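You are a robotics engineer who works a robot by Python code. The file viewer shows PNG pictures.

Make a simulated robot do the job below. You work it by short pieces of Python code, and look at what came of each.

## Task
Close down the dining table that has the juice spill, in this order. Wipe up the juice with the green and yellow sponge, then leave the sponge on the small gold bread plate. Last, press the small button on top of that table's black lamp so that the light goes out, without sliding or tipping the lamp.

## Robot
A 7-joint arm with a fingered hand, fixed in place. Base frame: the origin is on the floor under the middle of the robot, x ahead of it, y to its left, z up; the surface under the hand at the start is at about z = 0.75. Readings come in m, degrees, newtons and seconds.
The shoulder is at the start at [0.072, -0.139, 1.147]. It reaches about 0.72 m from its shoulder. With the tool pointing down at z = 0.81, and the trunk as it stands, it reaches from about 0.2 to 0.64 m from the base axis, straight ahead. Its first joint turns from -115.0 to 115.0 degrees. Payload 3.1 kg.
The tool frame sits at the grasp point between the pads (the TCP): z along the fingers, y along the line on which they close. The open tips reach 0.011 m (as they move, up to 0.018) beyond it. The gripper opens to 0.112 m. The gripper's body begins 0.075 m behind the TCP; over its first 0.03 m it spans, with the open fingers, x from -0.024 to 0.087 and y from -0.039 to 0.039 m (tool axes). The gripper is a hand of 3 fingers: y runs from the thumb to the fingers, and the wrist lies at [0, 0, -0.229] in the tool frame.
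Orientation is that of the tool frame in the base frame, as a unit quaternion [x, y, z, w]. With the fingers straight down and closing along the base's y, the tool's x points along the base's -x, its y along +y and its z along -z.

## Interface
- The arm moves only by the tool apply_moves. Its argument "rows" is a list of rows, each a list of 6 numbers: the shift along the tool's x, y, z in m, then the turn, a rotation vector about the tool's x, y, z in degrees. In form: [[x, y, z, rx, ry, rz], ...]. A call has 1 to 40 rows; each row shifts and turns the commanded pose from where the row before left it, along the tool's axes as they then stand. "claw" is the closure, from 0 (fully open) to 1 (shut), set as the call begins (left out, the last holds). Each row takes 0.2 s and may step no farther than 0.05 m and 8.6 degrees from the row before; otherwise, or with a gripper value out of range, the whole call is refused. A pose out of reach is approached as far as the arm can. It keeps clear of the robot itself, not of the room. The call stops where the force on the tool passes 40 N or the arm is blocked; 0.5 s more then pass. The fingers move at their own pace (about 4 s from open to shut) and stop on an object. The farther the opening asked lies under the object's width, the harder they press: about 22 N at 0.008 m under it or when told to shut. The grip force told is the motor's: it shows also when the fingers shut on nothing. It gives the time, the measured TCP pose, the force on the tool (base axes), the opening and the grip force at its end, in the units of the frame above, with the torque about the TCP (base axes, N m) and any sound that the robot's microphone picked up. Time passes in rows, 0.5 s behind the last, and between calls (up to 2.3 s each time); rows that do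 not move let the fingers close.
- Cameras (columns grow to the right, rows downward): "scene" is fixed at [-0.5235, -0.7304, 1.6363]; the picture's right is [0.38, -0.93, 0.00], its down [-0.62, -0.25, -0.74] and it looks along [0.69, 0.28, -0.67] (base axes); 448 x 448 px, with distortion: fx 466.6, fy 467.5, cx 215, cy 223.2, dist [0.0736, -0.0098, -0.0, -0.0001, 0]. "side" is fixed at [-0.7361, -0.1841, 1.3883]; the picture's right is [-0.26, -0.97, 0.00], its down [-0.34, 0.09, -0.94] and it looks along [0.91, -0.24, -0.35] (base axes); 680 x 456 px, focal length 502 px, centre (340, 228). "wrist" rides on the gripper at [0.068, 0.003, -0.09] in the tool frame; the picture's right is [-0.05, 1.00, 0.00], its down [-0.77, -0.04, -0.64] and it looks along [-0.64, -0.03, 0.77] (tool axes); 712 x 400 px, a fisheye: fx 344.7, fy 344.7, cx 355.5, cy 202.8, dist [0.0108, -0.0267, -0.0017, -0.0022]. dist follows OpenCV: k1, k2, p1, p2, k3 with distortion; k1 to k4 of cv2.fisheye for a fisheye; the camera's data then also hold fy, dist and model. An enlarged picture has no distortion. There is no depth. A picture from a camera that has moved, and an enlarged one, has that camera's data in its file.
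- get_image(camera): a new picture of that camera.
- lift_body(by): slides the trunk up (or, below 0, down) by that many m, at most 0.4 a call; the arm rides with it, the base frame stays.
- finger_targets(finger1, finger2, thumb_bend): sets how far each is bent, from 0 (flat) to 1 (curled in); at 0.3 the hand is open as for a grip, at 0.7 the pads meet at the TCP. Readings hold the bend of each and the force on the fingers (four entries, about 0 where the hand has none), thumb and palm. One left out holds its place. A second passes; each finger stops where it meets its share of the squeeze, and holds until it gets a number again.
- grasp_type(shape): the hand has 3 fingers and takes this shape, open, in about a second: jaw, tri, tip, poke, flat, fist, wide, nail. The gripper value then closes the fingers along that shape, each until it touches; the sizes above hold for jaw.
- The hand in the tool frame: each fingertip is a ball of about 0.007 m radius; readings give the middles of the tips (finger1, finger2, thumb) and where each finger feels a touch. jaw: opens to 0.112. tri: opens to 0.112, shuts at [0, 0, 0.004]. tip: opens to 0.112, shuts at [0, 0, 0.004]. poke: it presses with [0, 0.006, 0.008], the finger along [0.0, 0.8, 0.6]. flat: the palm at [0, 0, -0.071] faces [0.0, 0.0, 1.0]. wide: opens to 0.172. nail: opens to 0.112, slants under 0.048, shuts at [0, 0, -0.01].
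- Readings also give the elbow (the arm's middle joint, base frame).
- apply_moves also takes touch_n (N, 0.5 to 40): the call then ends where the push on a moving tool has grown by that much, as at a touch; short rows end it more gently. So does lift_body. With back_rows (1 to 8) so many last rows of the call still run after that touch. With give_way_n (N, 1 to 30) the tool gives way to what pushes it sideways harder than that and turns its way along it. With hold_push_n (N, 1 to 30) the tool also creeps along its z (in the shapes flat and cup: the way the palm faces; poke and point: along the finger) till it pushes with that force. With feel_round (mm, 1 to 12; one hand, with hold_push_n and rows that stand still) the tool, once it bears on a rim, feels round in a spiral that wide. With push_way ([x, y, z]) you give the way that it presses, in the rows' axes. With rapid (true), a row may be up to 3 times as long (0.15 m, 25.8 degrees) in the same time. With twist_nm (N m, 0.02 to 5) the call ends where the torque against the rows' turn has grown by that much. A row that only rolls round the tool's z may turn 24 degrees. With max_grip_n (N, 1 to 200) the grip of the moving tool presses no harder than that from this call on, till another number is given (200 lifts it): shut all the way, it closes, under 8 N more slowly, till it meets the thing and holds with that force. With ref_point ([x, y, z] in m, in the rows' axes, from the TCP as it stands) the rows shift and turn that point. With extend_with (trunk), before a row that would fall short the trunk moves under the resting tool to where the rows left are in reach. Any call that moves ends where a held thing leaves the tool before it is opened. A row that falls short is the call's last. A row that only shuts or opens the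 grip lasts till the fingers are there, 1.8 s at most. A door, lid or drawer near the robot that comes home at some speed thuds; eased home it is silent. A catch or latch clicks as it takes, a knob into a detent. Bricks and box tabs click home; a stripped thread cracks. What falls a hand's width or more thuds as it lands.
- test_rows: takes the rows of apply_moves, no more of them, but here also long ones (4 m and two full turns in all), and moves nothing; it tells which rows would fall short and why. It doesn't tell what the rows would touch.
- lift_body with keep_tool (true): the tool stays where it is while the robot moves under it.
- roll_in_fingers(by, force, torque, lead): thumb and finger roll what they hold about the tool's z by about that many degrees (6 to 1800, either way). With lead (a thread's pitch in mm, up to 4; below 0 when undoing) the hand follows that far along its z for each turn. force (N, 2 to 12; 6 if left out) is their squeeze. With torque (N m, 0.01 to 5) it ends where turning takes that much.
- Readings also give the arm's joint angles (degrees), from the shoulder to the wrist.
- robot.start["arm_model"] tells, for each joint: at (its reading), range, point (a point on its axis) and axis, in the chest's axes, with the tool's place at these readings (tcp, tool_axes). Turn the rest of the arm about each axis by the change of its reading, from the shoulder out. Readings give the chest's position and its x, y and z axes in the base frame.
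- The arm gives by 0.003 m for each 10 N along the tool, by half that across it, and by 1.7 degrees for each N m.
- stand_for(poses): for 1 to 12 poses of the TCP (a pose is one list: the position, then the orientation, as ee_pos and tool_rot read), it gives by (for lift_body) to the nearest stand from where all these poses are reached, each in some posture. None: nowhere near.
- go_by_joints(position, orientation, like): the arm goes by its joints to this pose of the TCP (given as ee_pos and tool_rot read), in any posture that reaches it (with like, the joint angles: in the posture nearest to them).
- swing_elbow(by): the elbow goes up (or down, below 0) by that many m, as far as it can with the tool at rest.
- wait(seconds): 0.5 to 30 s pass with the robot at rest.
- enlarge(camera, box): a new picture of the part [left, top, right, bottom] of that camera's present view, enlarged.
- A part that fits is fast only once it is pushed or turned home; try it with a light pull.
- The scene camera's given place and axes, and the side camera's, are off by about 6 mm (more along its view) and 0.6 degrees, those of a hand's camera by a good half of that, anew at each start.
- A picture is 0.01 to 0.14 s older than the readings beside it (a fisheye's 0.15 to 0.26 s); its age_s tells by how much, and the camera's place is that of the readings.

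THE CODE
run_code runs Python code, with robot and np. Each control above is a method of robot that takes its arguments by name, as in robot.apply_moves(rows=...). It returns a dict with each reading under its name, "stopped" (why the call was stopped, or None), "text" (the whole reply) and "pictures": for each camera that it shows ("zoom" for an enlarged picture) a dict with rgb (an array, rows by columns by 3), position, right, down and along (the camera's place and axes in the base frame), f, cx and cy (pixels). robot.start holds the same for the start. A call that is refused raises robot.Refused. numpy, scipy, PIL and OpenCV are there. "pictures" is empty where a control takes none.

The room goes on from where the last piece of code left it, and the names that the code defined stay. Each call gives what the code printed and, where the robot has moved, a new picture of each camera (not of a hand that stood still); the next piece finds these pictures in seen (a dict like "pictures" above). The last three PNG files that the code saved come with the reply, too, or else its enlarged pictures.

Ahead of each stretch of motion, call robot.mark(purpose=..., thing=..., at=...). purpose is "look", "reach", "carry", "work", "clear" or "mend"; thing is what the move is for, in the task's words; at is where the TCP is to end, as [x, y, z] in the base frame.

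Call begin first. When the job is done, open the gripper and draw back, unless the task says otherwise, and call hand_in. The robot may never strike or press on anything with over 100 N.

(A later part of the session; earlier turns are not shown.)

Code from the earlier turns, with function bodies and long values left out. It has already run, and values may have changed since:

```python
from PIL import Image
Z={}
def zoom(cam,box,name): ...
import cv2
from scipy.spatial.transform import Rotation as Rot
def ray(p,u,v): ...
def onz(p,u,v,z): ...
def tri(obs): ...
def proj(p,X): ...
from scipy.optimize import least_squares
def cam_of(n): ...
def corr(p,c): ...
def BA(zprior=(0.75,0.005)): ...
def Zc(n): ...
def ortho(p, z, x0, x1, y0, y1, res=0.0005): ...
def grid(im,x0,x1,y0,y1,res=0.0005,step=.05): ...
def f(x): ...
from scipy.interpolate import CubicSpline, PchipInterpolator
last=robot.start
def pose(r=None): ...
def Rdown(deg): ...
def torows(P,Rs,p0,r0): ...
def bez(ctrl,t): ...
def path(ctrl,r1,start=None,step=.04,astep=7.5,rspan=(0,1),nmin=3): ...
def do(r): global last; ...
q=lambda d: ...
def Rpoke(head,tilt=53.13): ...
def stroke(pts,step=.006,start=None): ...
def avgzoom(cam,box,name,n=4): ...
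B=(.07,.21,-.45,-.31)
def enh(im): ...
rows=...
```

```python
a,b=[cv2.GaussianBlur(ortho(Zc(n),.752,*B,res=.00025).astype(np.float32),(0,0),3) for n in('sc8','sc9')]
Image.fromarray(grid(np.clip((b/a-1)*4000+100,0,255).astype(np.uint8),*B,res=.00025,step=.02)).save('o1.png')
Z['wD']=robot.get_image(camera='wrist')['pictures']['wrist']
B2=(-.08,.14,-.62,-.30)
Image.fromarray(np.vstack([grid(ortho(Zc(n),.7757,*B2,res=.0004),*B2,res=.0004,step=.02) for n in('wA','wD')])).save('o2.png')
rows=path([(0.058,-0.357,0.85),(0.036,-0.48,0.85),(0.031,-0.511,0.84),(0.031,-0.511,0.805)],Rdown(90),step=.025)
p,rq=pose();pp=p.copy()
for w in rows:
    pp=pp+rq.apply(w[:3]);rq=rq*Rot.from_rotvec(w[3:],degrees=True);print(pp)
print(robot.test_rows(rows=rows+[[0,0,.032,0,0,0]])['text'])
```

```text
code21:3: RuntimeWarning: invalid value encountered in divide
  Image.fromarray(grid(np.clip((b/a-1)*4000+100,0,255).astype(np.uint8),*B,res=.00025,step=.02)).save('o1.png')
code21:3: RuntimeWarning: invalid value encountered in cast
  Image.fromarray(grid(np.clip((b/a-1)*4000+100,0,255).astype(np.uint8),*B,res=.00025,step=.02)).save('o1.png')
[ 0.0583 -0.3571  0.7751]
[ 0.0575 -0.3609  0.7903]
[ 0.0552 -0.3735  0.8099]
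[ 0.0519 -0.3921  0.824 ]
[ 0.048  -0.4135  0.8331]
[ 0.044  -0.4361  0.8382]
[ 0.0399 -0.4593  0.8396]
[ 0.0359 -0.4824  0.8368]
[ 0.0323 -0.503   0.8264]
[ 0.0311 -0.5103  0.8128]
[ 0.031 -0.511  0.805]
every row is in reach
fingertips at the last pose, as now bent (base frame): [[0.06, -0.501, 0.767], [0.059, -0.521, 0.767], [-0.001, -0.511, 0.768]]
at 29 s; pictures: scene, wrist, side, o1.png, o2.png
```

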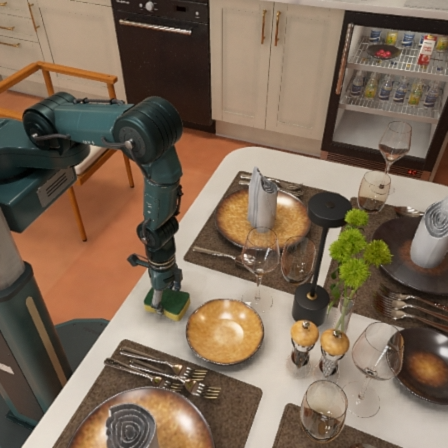

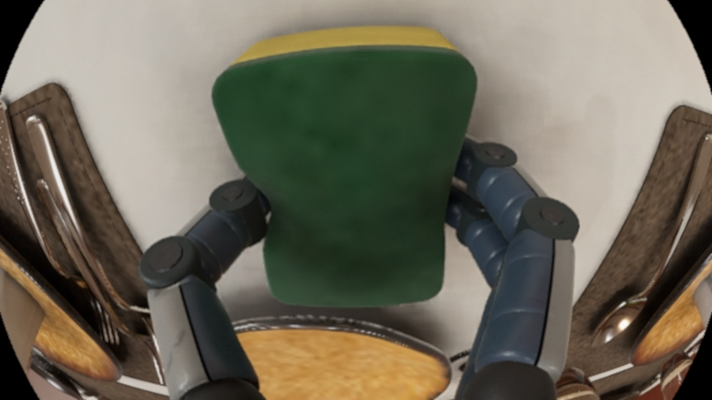

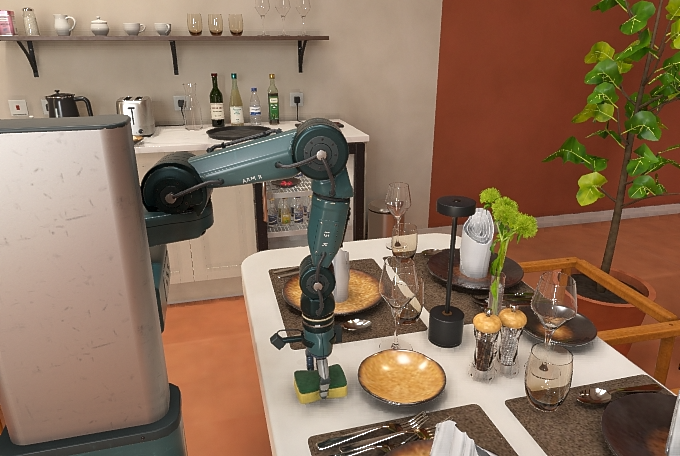

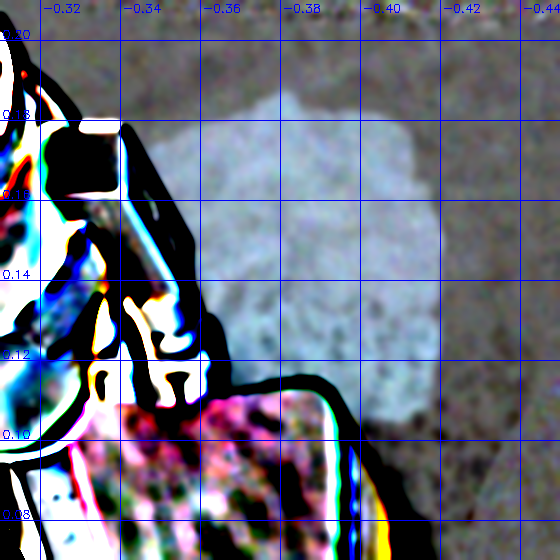

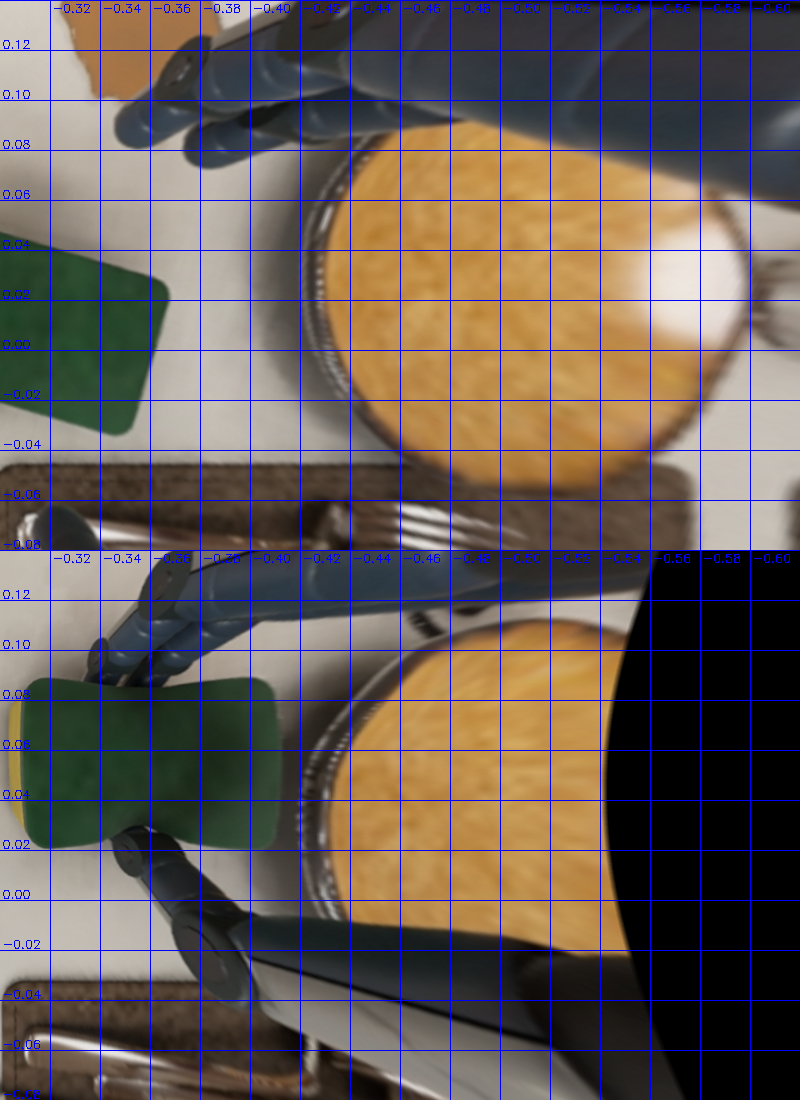

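```python
robot.mark(purpose='carry',thing='green and yellow sponge to the small gold bread plate',at=[0.031,-0.510,0.782])
rows=path([(0.058,-0.355,0.83),(0.058,-0.355,0.85),(0.034,-0.49,0.845),(0.031,-0.510,0.835),(0.031,-0.510,0.802)],Rdown(90),step=.025)
r=do(robot.apply_moves(rows=rows))
avgzoom('scene',[125,245,235,345],'sc10');Image.fromarray(Z['sc10']['rgb']).save('o1.png')
zoom('side',[270,310,460,430],'sig')
```

```text
time_s: 31.8
ee_pos: [0.0297, -0.5094, 0.802]
tool_rot: [0.707, 0.707, -0.002, 0.0]
ft_force: [0.4, -0.2, 0.1]
wrist_torque: [0.0, -0.03, 0.01]
gripper_width: 0.0448
gripper_force: 0.7
shape: jaw
bend: [0.54, 0.55, 0.53]
finger forces: [0.0, 0.0, 0.0, 0.0, 0.1, 0.0]
fingertips: [[0.0099, 0.0285, 0.0048], [-0.01, 0.0277, 0.0049], [-0.0004, -0.0315, 0.004]]
joint angles: [83.0, 14.1, 70.5, 80.8, -0.6, 28.4, -96.5]
elbow: [0.0504, -0.3714, 1.2145]
joints allow a turn about the tool's z of: [270.0, -80.0]
trunk travel left (down, up): [-0.744, 0.246]
chest position: [-0.0008, -0.0016, 1.1661]
chest axes: [[1.0, 0.0, 0.0009], [0.0, 1.0, 0.0021], [-0.0009, -0.0021, 1.0]]
sig (456, 680, 3) {'position': array([-0.7361, -0.1841,  1.3883]), 'right': array([-0.2552, -0.9669,  0.    ]), 'down': array([-0.3369,  0.0889, -0.9373]), 'along': array([ 0.9063, -0.2392, -0.3484]), 'f': 1796.8, 'cx': 250.5, 'cy': -280.2, 'age_s': 0.051}
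at 32 s; pictures: scene, wrist, side, o1.png, sig.png
```

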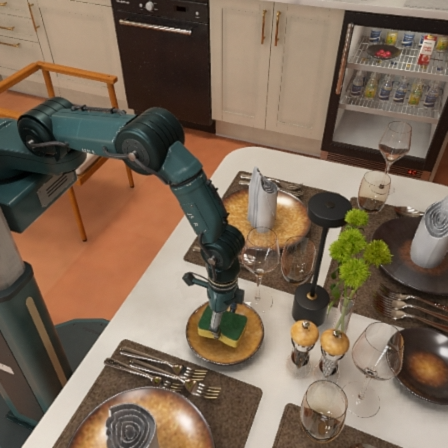

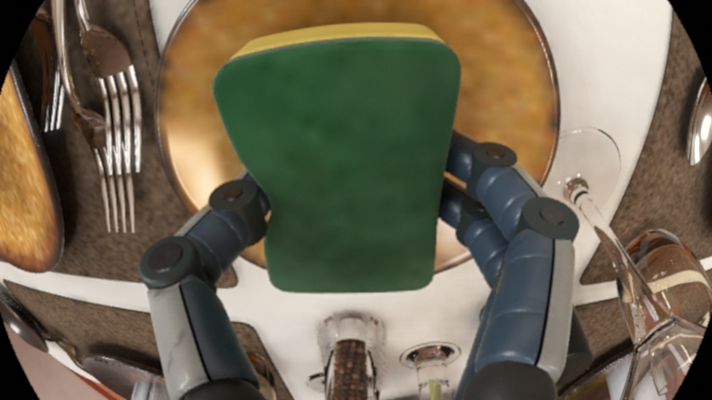

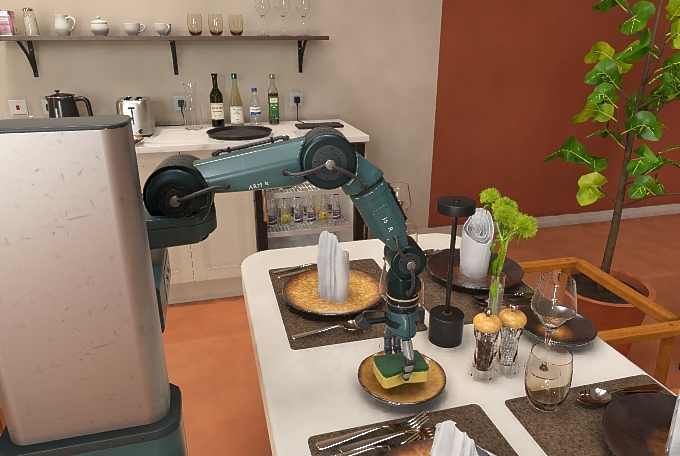

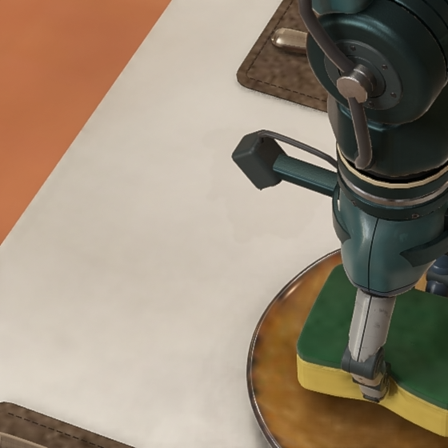

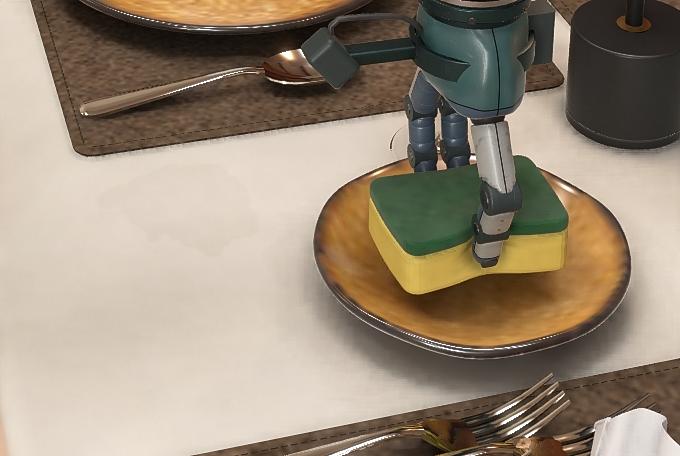

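```python
rows=path([(0.033,-0.511,0.795),(0.033,-0.511,0.775)],Rdown(90),step=.004)
r=do(robot.apply_moves(rows=rows,touch_n=1.8))
zoom('side',[340,325,475,415],'sig')
```

```text
time_s: 34.1
ee_pos: [0.0342, -0.5114, 0.7783]
tool_rot: [0.708, 0.706, 0.001, 0.001]
ft_force: [0.3, 0.5, 0.4]
wrist_torque: [0.04, 0.0, -0.01]
gripper_width: 0.0448
gripper_force: 0.6
shape: jaw
bend: [0.54, 0.55, 0.53]
finger forces: [0.0, 0.0, 0.0, 0.0, 0.0, 0.1]
fingertips: [[0.0099, 0.0285, 0.0048], [-0.01, 0.0277, 0.0049], [-0.0004, -0.0315, 0.004]]
joint angles: [83.3, 13.3, 75.7, 76.1, 0.1, 28.2, -96.4]
elbow: [0.0495, -0.3743, 1.1931]
joints allow a turn about the tool's z of: [270.0, -80.0]
trunk travel left (down, up): [-0.744, 0.246]
chest position: [-0.0008, -0.0015, 1.1661]
chest axes: [[1.0, 0.0, 0.0008], [0.0, 1.0, 0.002], [-0.0008, -0.002, 1.0]]
stopped in row 9: the force on the tool changed by as much as was asked; the commanded pose now lies on the row's line, as far along as the tool got
sig (456, 680, 3) {'position': array([-0.7361, -0.1841,  1.3883]), 'right': array([-0.2552, -0.9669,  0.    ]), 'down': array([-0.3369,  0.0889, -0.9373]), 'along': array([ 0.9063, -0.2392, -0.3484]), 'f': 2528.9, 'cx': 0.0, 'cy': -487.3, 'age_s': 0.046}
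at 34 s; pictures: scene, wrist, side, sig.png
```

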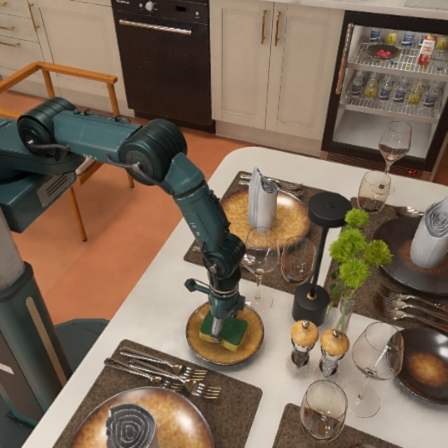

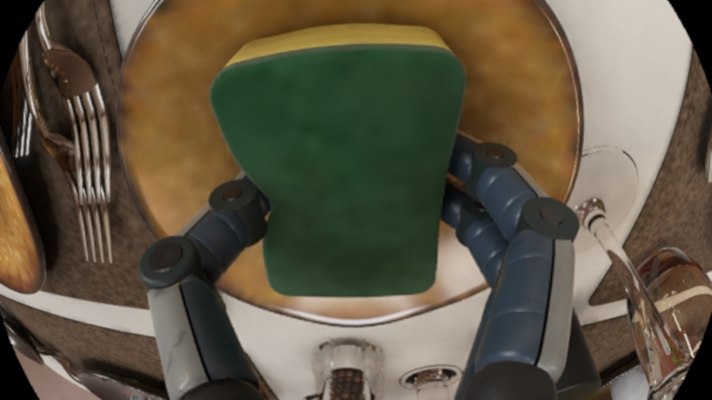

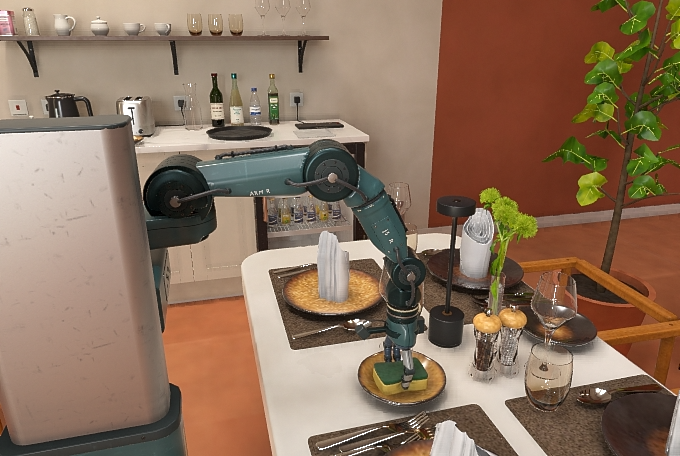

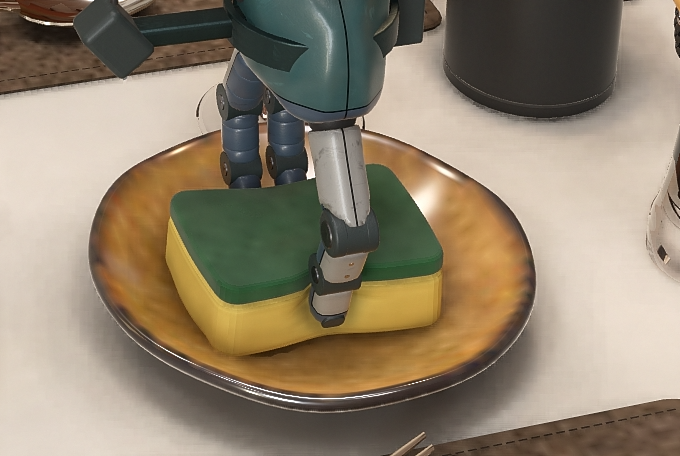

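```python
AM=robot.start['arm_model']
def fk(qs,chest=None):
    R=Rot.identity();t=np.zeros(3);pts=[]
    for a,p_,ax,qq in zip(AM['at'],AM['point'],AM['axis'],qs):
        p_=np.array(p_);ax=np.array(ax)/np.linalg.norm(ax);pts.append(R.apply(p_)+t)
        Rj=Rot.from_rotvec(ax*np.radians(qq-a));t=t+R.apply(p_-Rj.apply(p_));R=R*Rj
    c=np.array(last['chest position'])
    return c+R.apply(AM['tcp'])+t,R*Rot.from_matrix(np.array(AM['tool_axes']).T),c+np.array(pts)
print(fk(last['joint angles'])[0],fk(last['joint angles'])[1].as_quat())
rg=np.array(AM['range'])
def ik(P,R,q0):
    def f(q):
        a,b,_=fk(q);return np.r_[(a-P)*1000,(R.inv()*b).as_rotvec(degrees=True)*3,(q-q0)*.01]
    s=least_squares(f,np.clip(q0,rg[:,0]+1,rg[:,1]-1),bounds=(rg[:,0],rg[:,1]));return s.x.round(0),np.abs(s.fun[:6]).max().round(2)
for head in(-60,-80,-90,-100,-110):
  for tilt in (53.13,45):
    print(head,tilt,ik(np.array([.153,-.668,1.095]),Rpoke(head,tilt),np.array([80,0,40,70,0,20,-150.])))
p0,r0=pose()
for head in(-80,-90,-100):
    rr=torows([np.array(w) for w in[(.03,-.505,.86),(.04,-.49,1.04),(.153,-.668,1.14),(.153,-.668,1.085)]],[Rdown(90),Rpoke(head-10,10),Rpoke(head),Rpoke(head)],p0,r0)
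    print(head,robot.test_rows(rows=rr)['text'])
```

```text
[ 0.0332 -0.5106  0.7795] [ 0.7089  0.7053 -0.0004  0.0006]
-60 53.13 (array([  90.,   -1.,   36.,   90., -102.,  -24.,  -96.]), np.float64(0.02))
-60 45 (array([ 112.,  -39.,   38.,   84.,  -16.,   10., -172.]), np.float64(36.65))
-80 53.13 (array([  88.,   -8.,   32.,   96.,  -16.,   -2., -165.]), np.float64(0.0))
-80 45 (array([  97.,  -19.,   36.,   84.,   -6.,   16., -172.]), np.float64(0.01))
-90 53.13 (array([  52.,   37.,   37.,   87.,  -19.,    2., -160.]), np.float64(0.01))
-90 45 (array([  74.,    8.,   35.,   85.,  -21.,   17., -154.]), np.float64(0.0))
-100 53.13 (array([  34.,   55.,   46.,   72.,  -42.,   14., -132.]), np.float64(0.01))
-100 45 (array([  63.,   18.,   38.,   80.,  -35.,   23., -133.]), np.float64(0.01))
-110 53.13 (array([  37.,   47.,   47.,   69.,  -57.,   25., -109.]), np.float64(0.01))
-110 45 (array([  63.,   15.,   41.,   74.,  -44.,   33., -117.]), np.float64(0.01))
-80 every row is in reach
fingertips at the last pose, as now bent (base frame): [[0.141, -0.658, 1.058], [0.161, -0.655, 1.058], [0.157, -0.691, 1.107]]
-90 every row is in reach
fingertips at the last pose, as now bent (base frame): [[0.143, -0.656, 1.058], [0.163, -0.656, 1.058], [0.153, -0.692, 1.107]]
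-100 every row is in reach
fingertips at the last pose, as now bent (base frame): [[0.146, -0.654, 1.058], [0.165, -0.658, 1.058], [0.149, -0.691, 1.107]]
at 34 s; pictures: scene, wrist, side
```

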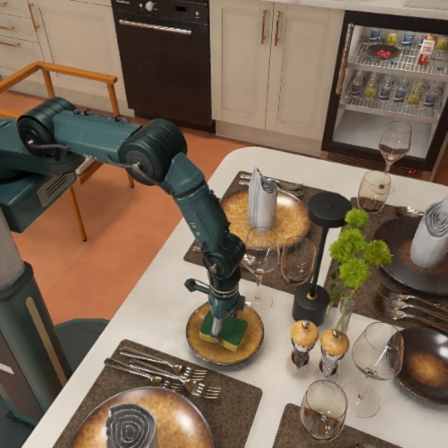

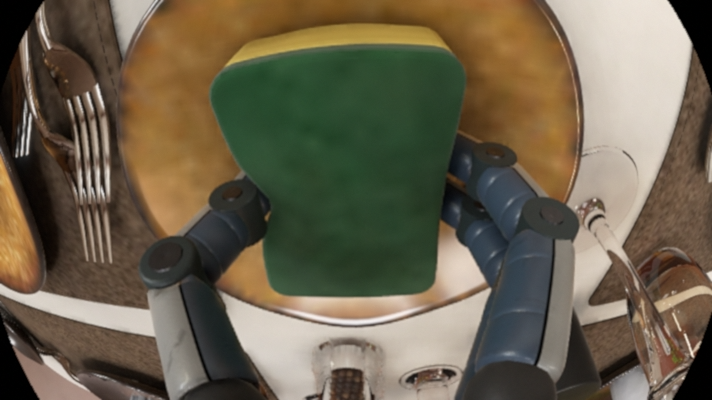

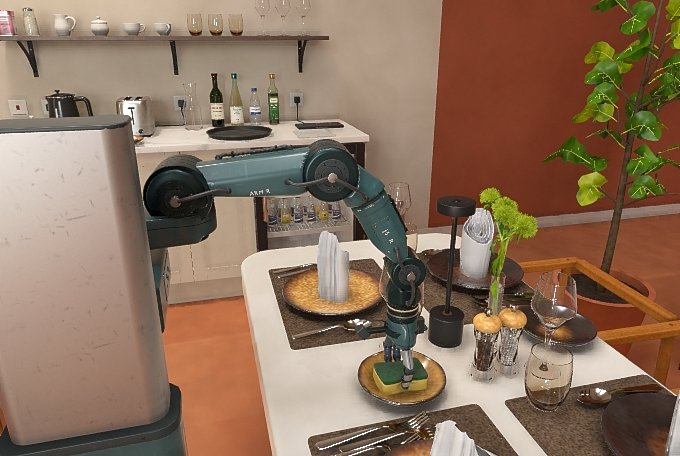

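```python
robot.mark(purpose='clear',thing='green and yellow sponge',at=[0.06,-0.52,1.09])
rows=path([(0.034,-0.511,0.90),(0.02,-0.50,0.93),(0.02,-0.49,1.03),(0.06,-0.52,1.09)],Rpoke(-110,15),step=.04,rspan=(.22,1))
t=robot.test_rows(rows=rows)['text'];print(t)
assert 'every row' in t
r=do(robot.apply_moves(rows=[[0]*6],claw=0.24))
if r['gripper_width']>0.075:
    r=do(robot.apply_moves(rows=rows))
    if not r['stopped']:
        robot.mark(purpose='reach',thing='button on top of the black lamp',at=[0.153,-0.668,1.12])
        r=do(robot.grasp_type(shape='poke'))
zoom('side',[330,110,530,244],'sig')
zoom('scene',[150,245,280,375],'sc7')
```

```text
every row is in reach
fingertips at the last pose, as now bent (base frame): [[0.06, -0.492, 1.077], [0.078, -0.5, 1.078], [0.049, -0.551, 1.094]]
time_s: 35.2
ee_pos: [0.0328, -0.513, 0.7781]
tool_rot: [0.708, 0.706, 0.001, 0.001]
ft_force: [0.6, 0.6, 0.2]
mean force: [0.12, -0.06, 0.59]
wrist_torque: [0.0, -0.04, 0.0]
gripper_width: 0.0823
gripper_force: 0.0
shape: jaw
bend: [0.4, 0.4, 0.41]
finger forces: [0.1, 0.0, 0.0, 0.0, 0.0, 0.0]
fingertips: [[0.0096, 0.0487, 0.0039], [-0.0094, 0.0487, 0.0045], [-0.001, -0.0509, 0.003]]
joint angles: [83.3, 13.2, 75.9, 75.7, 0.0, 28.4, -96.3]
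elbow: [0.0495, -0.3732, 1.1921]
joints allow a turn about the tool's z of: [270.0, -80.0]
trunk travel left (down, up): [-0.744, 0.246]
chest position: [-0.0008, -0.0016, 1.1661]
chest axes: [[1.0, 0.0, 0.0009], [0.0, 1.0, 0.002], [-0.0009, -0.002, 1.0]]
time_s: 38.7
ee_pos: [0.0606, -0.5217, 1.0916]
tool_rot: [0.173, 0.977, -0.123, -0.023]
ft_force: [0.8, 0.6, -0.5]
wrist_torque: [-0.01, 0.01, 0.02]
gripper_width: 0.0819
gripper_force: 0.0
shape: jaw
bend: [0.4, 0.4, 0.41]
finger forces: [0.0, 0.0, 0.0, 0.0, 0.1, 0.1]
fingertips: [[0.0096, 0.0487, 0.0039], [-0.0094, 0.0487, 0.0045], [-0.001, -0.0509, 0.003]]
joint angles: [84.6, 3.9, 18.9, 96.3, -6.9, 51.5, -154.8]
elbow: [0.0787, -0.2451, 1.3814]
joints allow a turn about the tool's z of: [340.0, -20.0]
trunk travel left (down, up): [-0.744, 0.246]
chest position: [-0.0017, -0.0014, 1.1664]
chest axes: [[1.0, 0.0, 0.0007], [0.0, 1.0, 0.0016], [-0.0007, -0.0016, 1.0]]
time_s: 40.3
ee_pos: [0.0607, -0.5217, 1.0915]
tool_rot: [0.174, 0.977, -0.123, -0.022]
ft_force: [-0.1, -1.2, 0.0]
wrist_torque: [-0.01, 0.02, 0.04]
gripper_width: 0.0
gripper_force: 0.0
shape: poke
bend: [0.74, 0.74, 1.0]
finger forces: [0.0, 0.0, 0.0, 0.1, 0.0, 0.1]
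fingertips: [[0.0094, 0.0123, -0.0166], [-0.0097, 0.0125, -0.0157], [-0.0001, 0.0232, -0.0113]]
joint angles: [84.6, 4.0, 18.9, 96.3, -6.9, 51.5, -154.7]
elbow: [0.0787, -0.2451, 1.3814]
trunk travel left (down, up): [-0.744, 0.246]
chest position: [-0.0016, -0.0014, 1.1664]
chest axes: [[1.0, 0.0, 0.0007], [0.0, 1.0, 0.0016], [-0.0007, -0.0016, 1.0]]
sig (456, 680, 3) {'position': array([-0.7361, -0.1841,  1.3883]), 'right': array([-0.2552, -0.9669,  0.    ]), 'down': array([-0.3369,  0.0889, -0.9373]), 'along': array([ 0.9063, -0.2392, -0.3484]), 'f': 1707.0, 'cx': 34.0, 'cy': 401.4, 'age_s': 0.019}
sc7 (448, 448, 3) {'position': array([-0.5235, -0.7304,  1.6363]), 'right': array([ 0.3758, -0.9267,  0.    ]), 'down': array([-0.6228, -0.2526, -0.7404]), 'along': array([ 0.6862,  0.2783, -0.6721]), 'f': 1610.8, 'cx': 223.9, 'cy': -73.2, 'age_s': 0.023}
at 40 s; pictures: scene, wrist, side, sig.png, sc7.png
```

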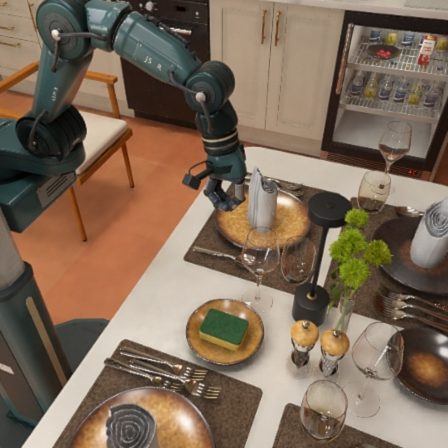

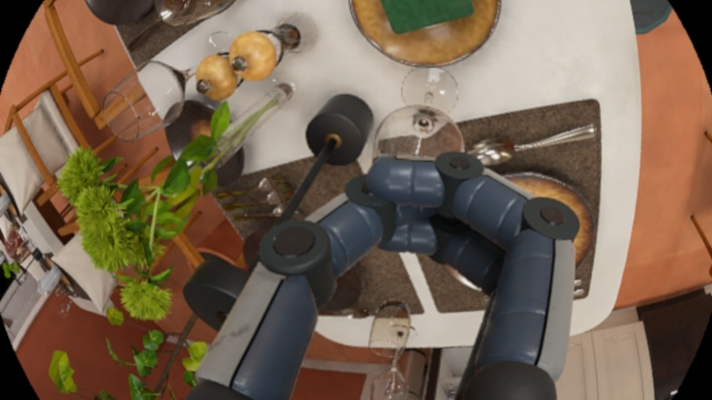

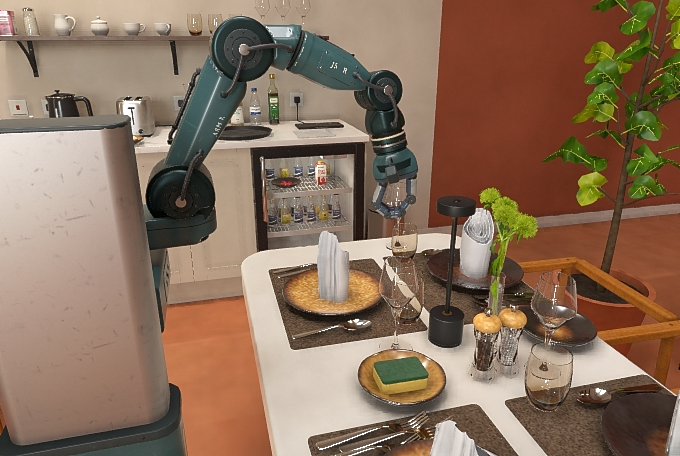

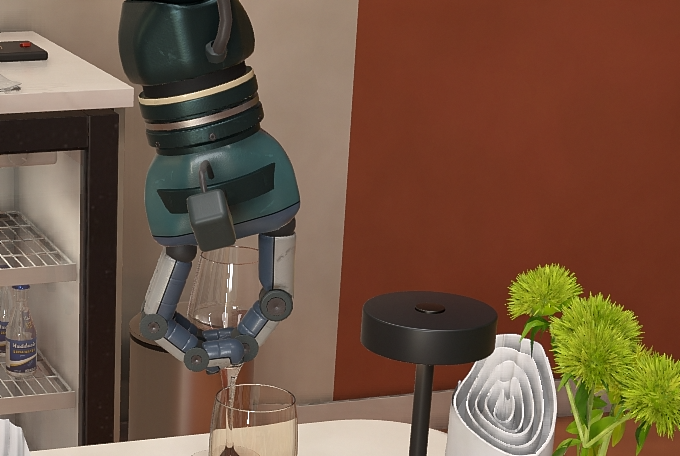

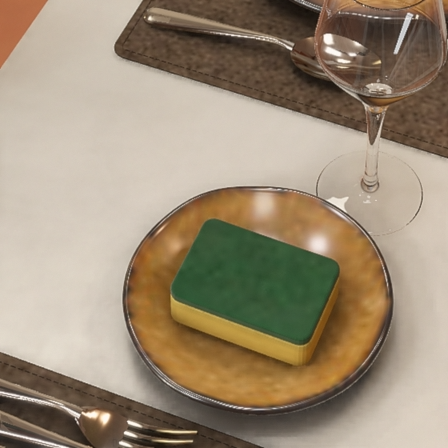

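```python
zoom('side',[355,165,445,225],'sih')
zoom('scene',[180,145,260,225],'sch')
zoom('wrist',[250,100,580,330],'wh')
p,rq=pose();T=p+rq.apply(last['fingertips']+[[0,.006,.008]])
for n in('sih','sch','wh'):
    im=np.ascontiguousarray(Z[n]['rgb']).copy()
    for uv,c in zip(proj(Zc(n),T),[(255,0,0),(0,255,0),(255,255,0),(255,0,255)]):cv2.circle(im,tuple(int(v) for v in uv),3,c,-1)
    Image.fromarray(im).save(n+'.png')
```

```text
sih (456, 680, 3) {'position': array([-0.7361, -0.1841,  1.3883]), 'right': array([-0.2552, -0.9669,  0.    ]), 'down': array([-0.3369,  0.0889, -0.9373]), 'along': array([ 0.9063, -0.2392, -0.3484]), 'f': 3793.3, 'cx': -113.3, 'cy': 477.3, 'age_s': 0.019}
sch (448, 448, 3) {'position': array([-0.5235, -0.7304,  1.6363]), 'right': array([ 0.3758, -0.9267,  0.    ]), 'down': array([-0.6228, -0.2526, -0.7404]), 'along': array([ 0.6862,  0.2783, -0.6721]), 'f': 2613.2, 'cx': 195.9, 'cy': 436.8, 'age_s': 0.023}
wh (712, 712, 3) {'position': array([ 0.0072, -0.4748,  1.1758]), 'right': array([ 0.3784,  0.8916, -0.2488]), 'down': array([ 0.7657, -0.1505,  0.6253]), 'along': array([ 0.5201, -0.4271, -0.7396]), 'f': 622.8, 'cx': 206.4, 'cy': 325.8, 'age_s': 0.184}
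at 40 s; pictures: sih.png, sch.png, wh.png
```

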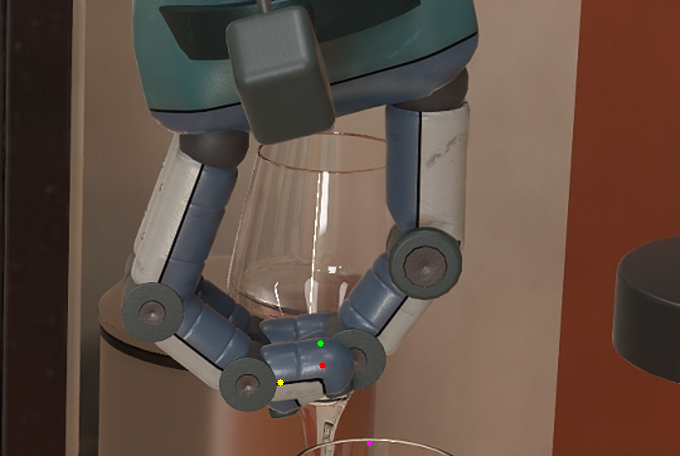

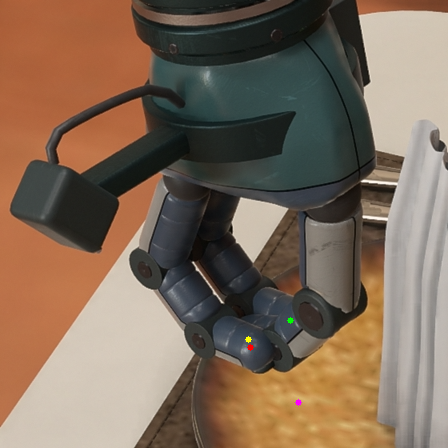

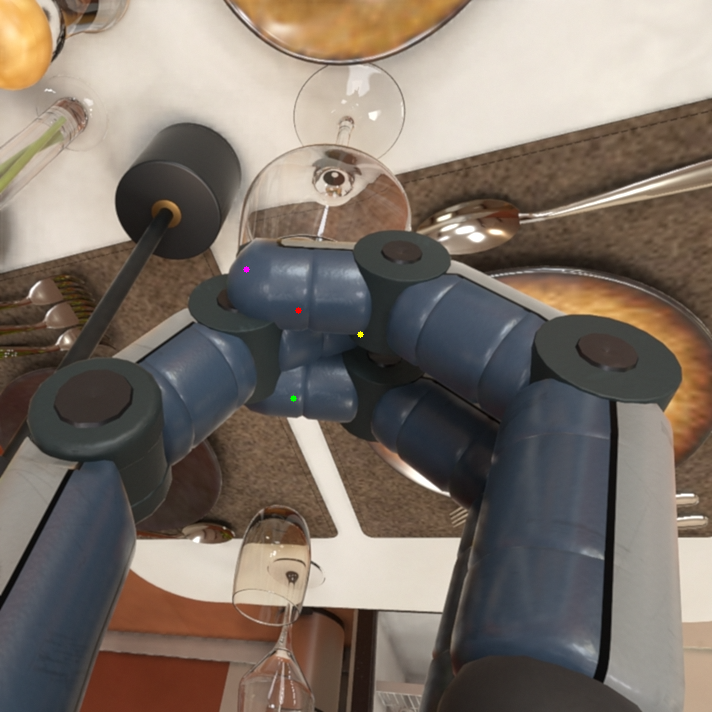

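```python
r=do(robot.wait(seconds=1.0))
zoom('side',[355,165,445,225],'sih')
```

```text
time_s: 41.3
ee_pos: [0.0607, -0.5217, 1.0915]
tool_rot: [0.174, 0.977, -0.124, -0.022]
ft_force: [-0.2, -0.5, 0.1]
mean force: [0.23, 0.14, 0.21]
wrist_torque: [0.02, 0.01, -0.01]
gripper_width: 0.0
gripper_force: 0.0
shape: poke
bend: [0.75, 0.77, 1.0]
finger forces: [0.0, 0.1, 0.0, 0.0, 0.1, 0.0]
fingertips: [[0.01, 0.0115, -0.0197], [-0.0098, 0.0129, -0.0245], [-0.0003, 0.0186, -0.0098]]
joint angles: [84.6, 4.0, 18.9, 96.3, -6.9, 51.5, -154.7]
elbow: [0.0787, -0.2451, 1.3814]
trunk travel left (down, up): [-0.744, 0.246]
chest position: [-0.0016, -0.0014, 1.1664]
chest axes: [[1.0, 0.0, 0.0007], [0.0, 1.0, 0.0016], [-0.0007, -0.0016, 1.0]]
sih (456, 680, 3) {'position': array([-0.7361, -0.1841,  1.3883]), 'right': array([-0.2552, -0.9669,  0.    ]), 'down': array([-0.3369,  0.0889, -0.9373]), 'along': array([ 0.9063, -0.2392, -0.3484]), 'f': 3793.3, 'cx': -113.3, 'cy': 477.3, 'age_s': 0.022}
at 41 s; pictures: scene, wrist, side, sih.png
```

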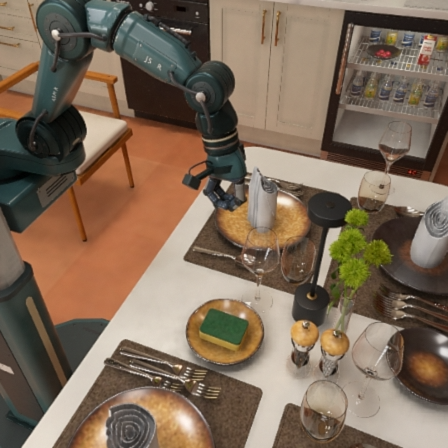

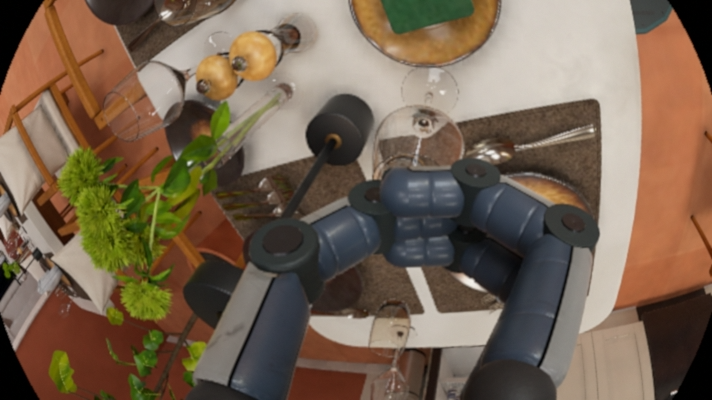

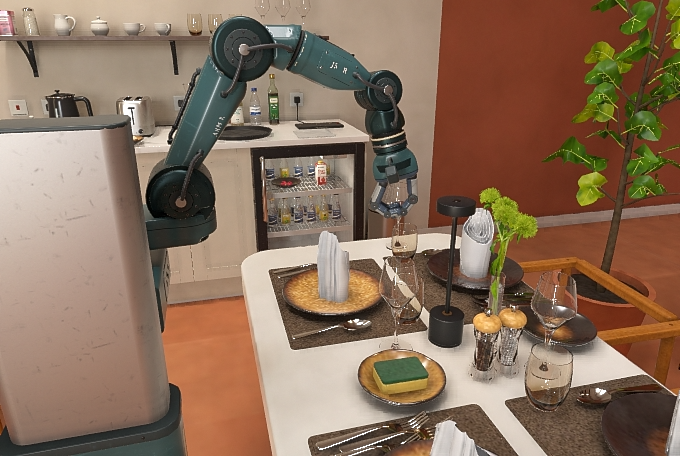

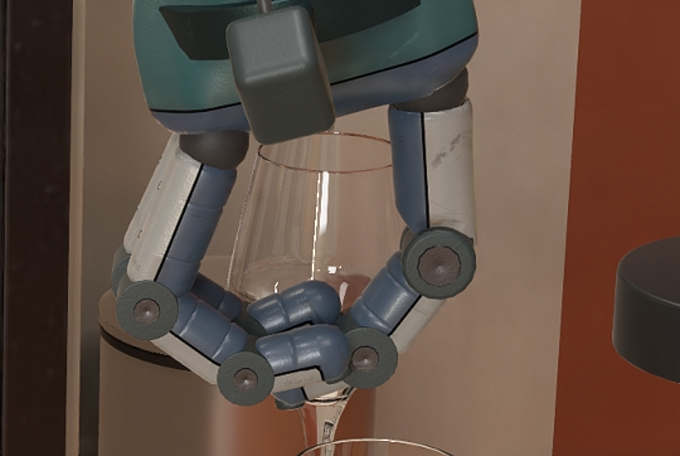

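```python
for tilt in (38,40,42,45):
    Rp=Rpoke(-92,tilt)
    rows=path([(0.085,-0.56,1.14),(0.14,-0.65,1.16),(0.154,-0.669,1.135)],Rp,step=.03,astep=6)
    t=robot.test_rows(rows=rows+[list(Rp.inv().apply([0,0,-.05]))+[0,0,0]])['text'];print(tilt,t)
    print(ik(np.array([.154,-.669,1.135]),Rp,np.array(last['joint angles'])),ik(np.array([.154,-.669,1.09]),Rp,np.array(last['joint angles'])))
Rp=Rpoke(-92,42)
rows=path([(0.085,-0.56,1.14),(0.14,-0.65,1.16),(0.154,-0.669,1.135)],Rp,step=.03,astep=6)
if 'every row' in robot.test_rows(rows=rows)['text']:
    robot.mark(purpose='reach',thing='button on top of the black lamp',at=[0.154,-0.669,1.135])
    r=do(robot.apply_moves(rows=rows,max_grip_n=200))
    zoom('side',[385,130,520,220],'sih')
    zoom('scene',[270,125,370,225],'sch')
```

```text
38 every row is in reach
fingertips at the last pose, as now bent (base frame): [[0.145, -0.645, 1.093], [0.165, -0.644, 1.096], [0.154, -0.649, 1.08]]
(array([  80.,   -1.,   37.,   66.,  -12.,   40., -160.]), np.float64(0.0)) (array([  79.,    0.,   39.,   73.,  -15.,   31., -157.]), np.float64(0.0))
40 every row is in reach
fingertips at the last pose, as now bent (base frame): [[0.145, -0.645, 1.092], [0.165, -0.643, 1.095], [0.154, -0.649, 1.079]]
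(array([  79.,   -0.,   36.,   70.,  -14.,   36., -158.]), np.float64(0.0)) (array([  78.,    1.,   38.,   77.,  -18.,   27., -154.]), np.float64(0.0))
42 every row is in reach
fingertips at the last pose, as now bent (base frame): [[0.145, -0.645, 1.091], [0.165, -0.643, 1.094], [0.154, -0.649, 1.079]]
(array([  79.,    0.,   34.,   74.,  -16.,   32., -156.]), np.float64(0.0)) (array([  77.,    3.,   37.,   80.,  -21.,   23., -151.]), np.float64(0.0))
45 every row is in reach
fingertips at the last pose, as now bent (base frame): [[0.144, -0.644, 1.09], [0.165, -0.642, 1.092], [0.154, -0.65, 1.078]]
(array([  77.,    2.,   32.,   79.,  -21.,   26., -152.]), np.float64(0.0)) (array([  72.,    9.,   36.,   84.,  -27.,   17., -146.]), np.float64(0.0))
time_s: 44.2
ee_pos: [0.1519, -0.669, 1.1338]
tool_rot: [0.016, 0.932, -0.361, -0.009]
ft_force: [0.2, 0.1, 0.7]
wrist_torque: [0.03, 0.0, -0.01]
gripper_width: 0.0
gripper_force: 0.1
shape: poke
bend: [0.81, 0.81, 0.35]
finger forces: [0.0, 0.0, 0.0, 0.0, 0.0, 0.0]
fingertips: [[0.0106, 0.0092, -0.0281], [-0.0105, 0.0088, -0.0284], [-0.0003, -0.0002, 0.0026]]
joint angles: [78.6, 0.5, 32.8, 76.3, -17.9, 30.4, -154.9]
elbow: [0.1168, -0.294, 1.3469]
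joints allow a turn about the tool's z of: [350.0, -20.0]
trunk travel left (down, up): [-0.744, 0.246]
chest position: [-0.0012, -0.0017, 1.1664]
chest axes: [[1.0, 0.0, 0.0003], [0.0, 1.0, 0.0018], [-0.0003, -0.0018, 1.0]]
sih (456, 680, 3) {'position': array([-0.7361, -0.1841,  1.3883]), 'right': array([-0.2552, -0.9669,  0.    ]), 'down': array([-0.3369,  0.0889, -0.9373]), 'along': array([ 0.9063, -0.2392, -0.3484]), 'f': 2528.9, 'cx': -226.7, 'cy': 495.0, 'age_s': 0.045}
sch (448, 448, 3) {'position': array([-0.5235, -0.7304,  1.6363]), 'right': array([ 0.3758, -0.9267,  0.    ]), 'down': array([-0.6228, -0.2526, -0.7404]), 'along': array([ 0.6862,  0.2783, -0.6721]), 'f': 2103.1, 'cx': -246.0, 'cy': 439.7, 'age_s': 0.048}
at 44 s; pictures: scene, wrist, side, sih.png, sch.png
```

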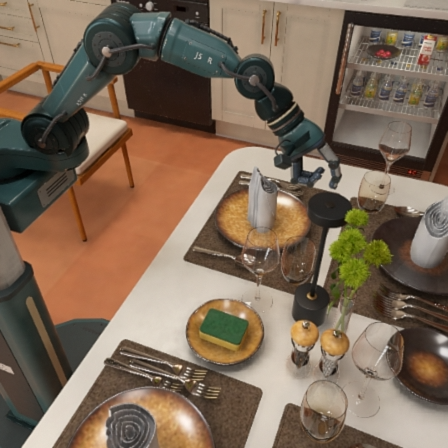

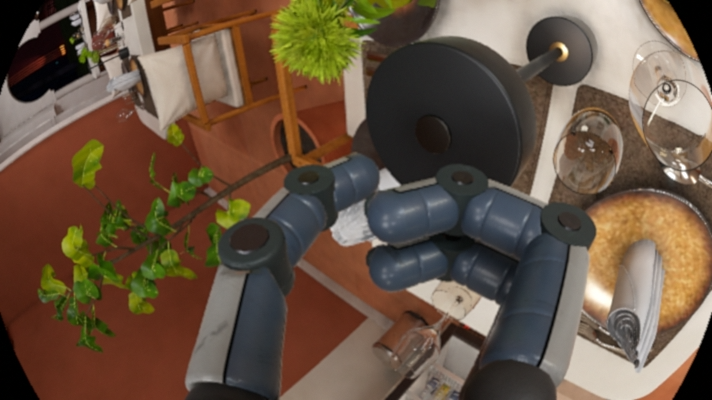

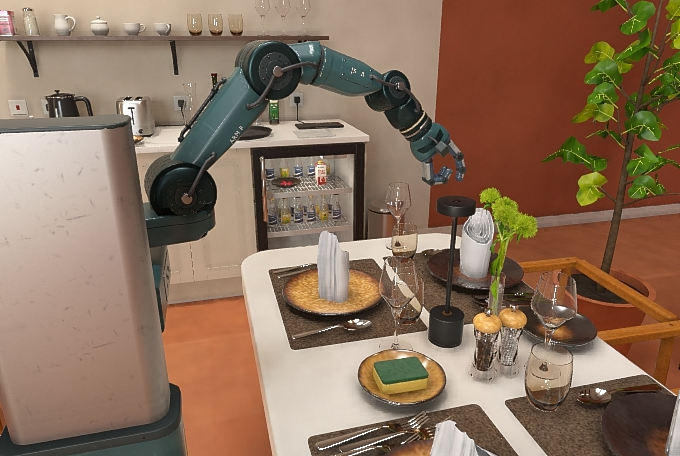

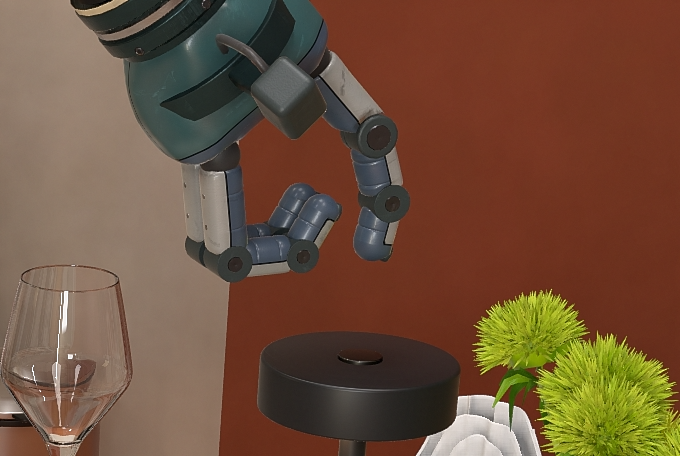

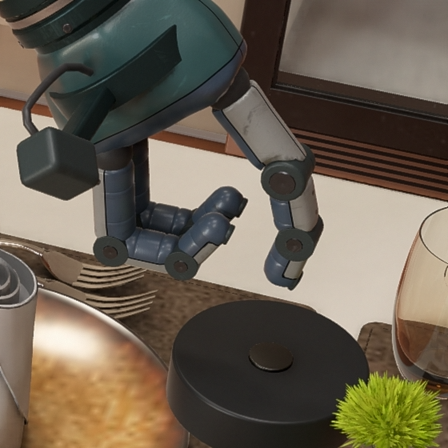

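```python
zoom('side',[415,155,495,215],'sih2')
zoom('scene',[285,150,360,225],'sch2')
zoom('wrist',[310,30,550,230],'wh2')
p,rq=pose()
print('thumb reading',p+rq.apply(last['fingertips'][2]))
for n,a,b in [('thumb',(373,243),(283,272)),('kn1',(304,257),(181,266)),('kn2',(235,264),(111,251)),('button',(360,356),(271,354))]:
    X,e=tri([(Zc('sih'),*a),(Zc('sch'),*b)]);print(n,X,e,rq.inv().apply(X-p))
for tilt in (24,26,28,30,32):
    Rp=Rpoke(-92,tilt)
    rows=path([(0.154,-0.669,1.105)],Rp,step=.01,astep=4)
    print(tilt,robot.test_rows(rows=rows+[list(Rp.inv().apply([0,0,-.02]))+[0,0,0]])['text'],ik(np.array([.154,-.669,1.105]),Rp,np.array(last['joint angles'])))
```

```text
sih2 (456, 680, 3) {'position': array([-0.7361, -0.1841,  1.3883]), 'right': array([-0.2552, -0.9669,  0.    ]), 'down': array([-0.3369,  0.0889, -0.9373]), 'along': array([ 0.9063, -0.2392, -0.3484]), 'f': 3815.6, 'cx': -534.0, 'cy': 554.8, 'age_s': 0.045}
sch2 (448, 448, 3) {'position': array([-0.5235, -0.7304,  1.6363]), 'right': array([ 0.3758, -0.9267,  0.    ]), 'down': array([-0.6228, -0.2526, -0.7404]), 'along': array([ 0.6862,  0.2783, -0.6721]), 'f': 2801.1, 'cx': -417.6, 'cy': 437.0, 'age_s': 0.048}
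wh2 (712, 712, 3) {'position': array([ 0.0883, -0.6031,  1.198 ]), 'right': array([ 0.0708,  0.7353, -0.674 ]), 'down': array([0.7877, 0.3733, 0.4901]), 'along': array([ 0.612 , -0.5656, -0.5527]), 'f': 836.2, 'cx': 121.3, 'cy': 581.3, 'age_s': 0.177}
thumb reading [ 0.1521 -0.6709  1.132 ]
thumb [ 0.1516 -0.6698  1.1332] [0.0007 0.0007] [ 0.0002 -0.0002  0.0009]
kn1 [ 0.1381 -0.6326  1.1342] [0.0001 0.0001] [ 0.0152  0.0263 -0.0244]
kn2 [ 0.1391 -0.6042  1.133 ] [0. 0.] [ 0.0151  0.0481 -0.0426]
button [ 0.1591 -0.6715  1.0849] [0.0004 0.0004] [-0.0075  0.0312  0.0376]
24 every row is in reach
fingertips at the last pose, as now bent (base frame): [[0.147, -0.648, 1.107], [0.167, -0.649, 1.107], [0.156, -0.669, 1.082]] (array([  80.,   -0.,   63.,   19.,   -5.,   75., -168.]), np.float64(0.16))
26 every row is in reach
fingertips at the last pose, as now bent (base frame): [[0.147, -0.647, 1.106], [0.167, -0.648, 1.106], [0.156, -0.669, 1.082]] (array([  81.,   -0.,   54.,   37.,   -6.,   64., -167.]), np.float64(0.01))
28 every row is in reach
fingertips at the last pose, as now bent (base frame): [[0.147, -0.646, 1.105], [0.167, -0.647, 1.105], [0.156, -0.669, 1.082]] (array([  81.,   -1.,   49.,   46.,   -7.,   57., -166.]), np.float64(0.01))
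30 every row is in reach
fingertips at the last pose, as now bent (base frame): [[0.147, -0.646, 1.104], [0.167, -0.646, 1.104], [0.156, -0.669, 1.082]] (array([  81.,   -1.,   46.,   53.,   -8.,   52., -165.]), np.float64(0.01))
32 every row is in reach
fingertips at the last pose, as now bent (base frame): [[0.147, -0.645, 1.104], [0.167, -0.646, 1.104], [0.156, -0.669, 1.082]] (array([  81.,   -1.,   44.,   58.,   -9.,   47., -163.]), np.float64(0.0))
at 44 s; pictures: scene, wrist, side, sih2.png, sch2.png, wh2.png
```

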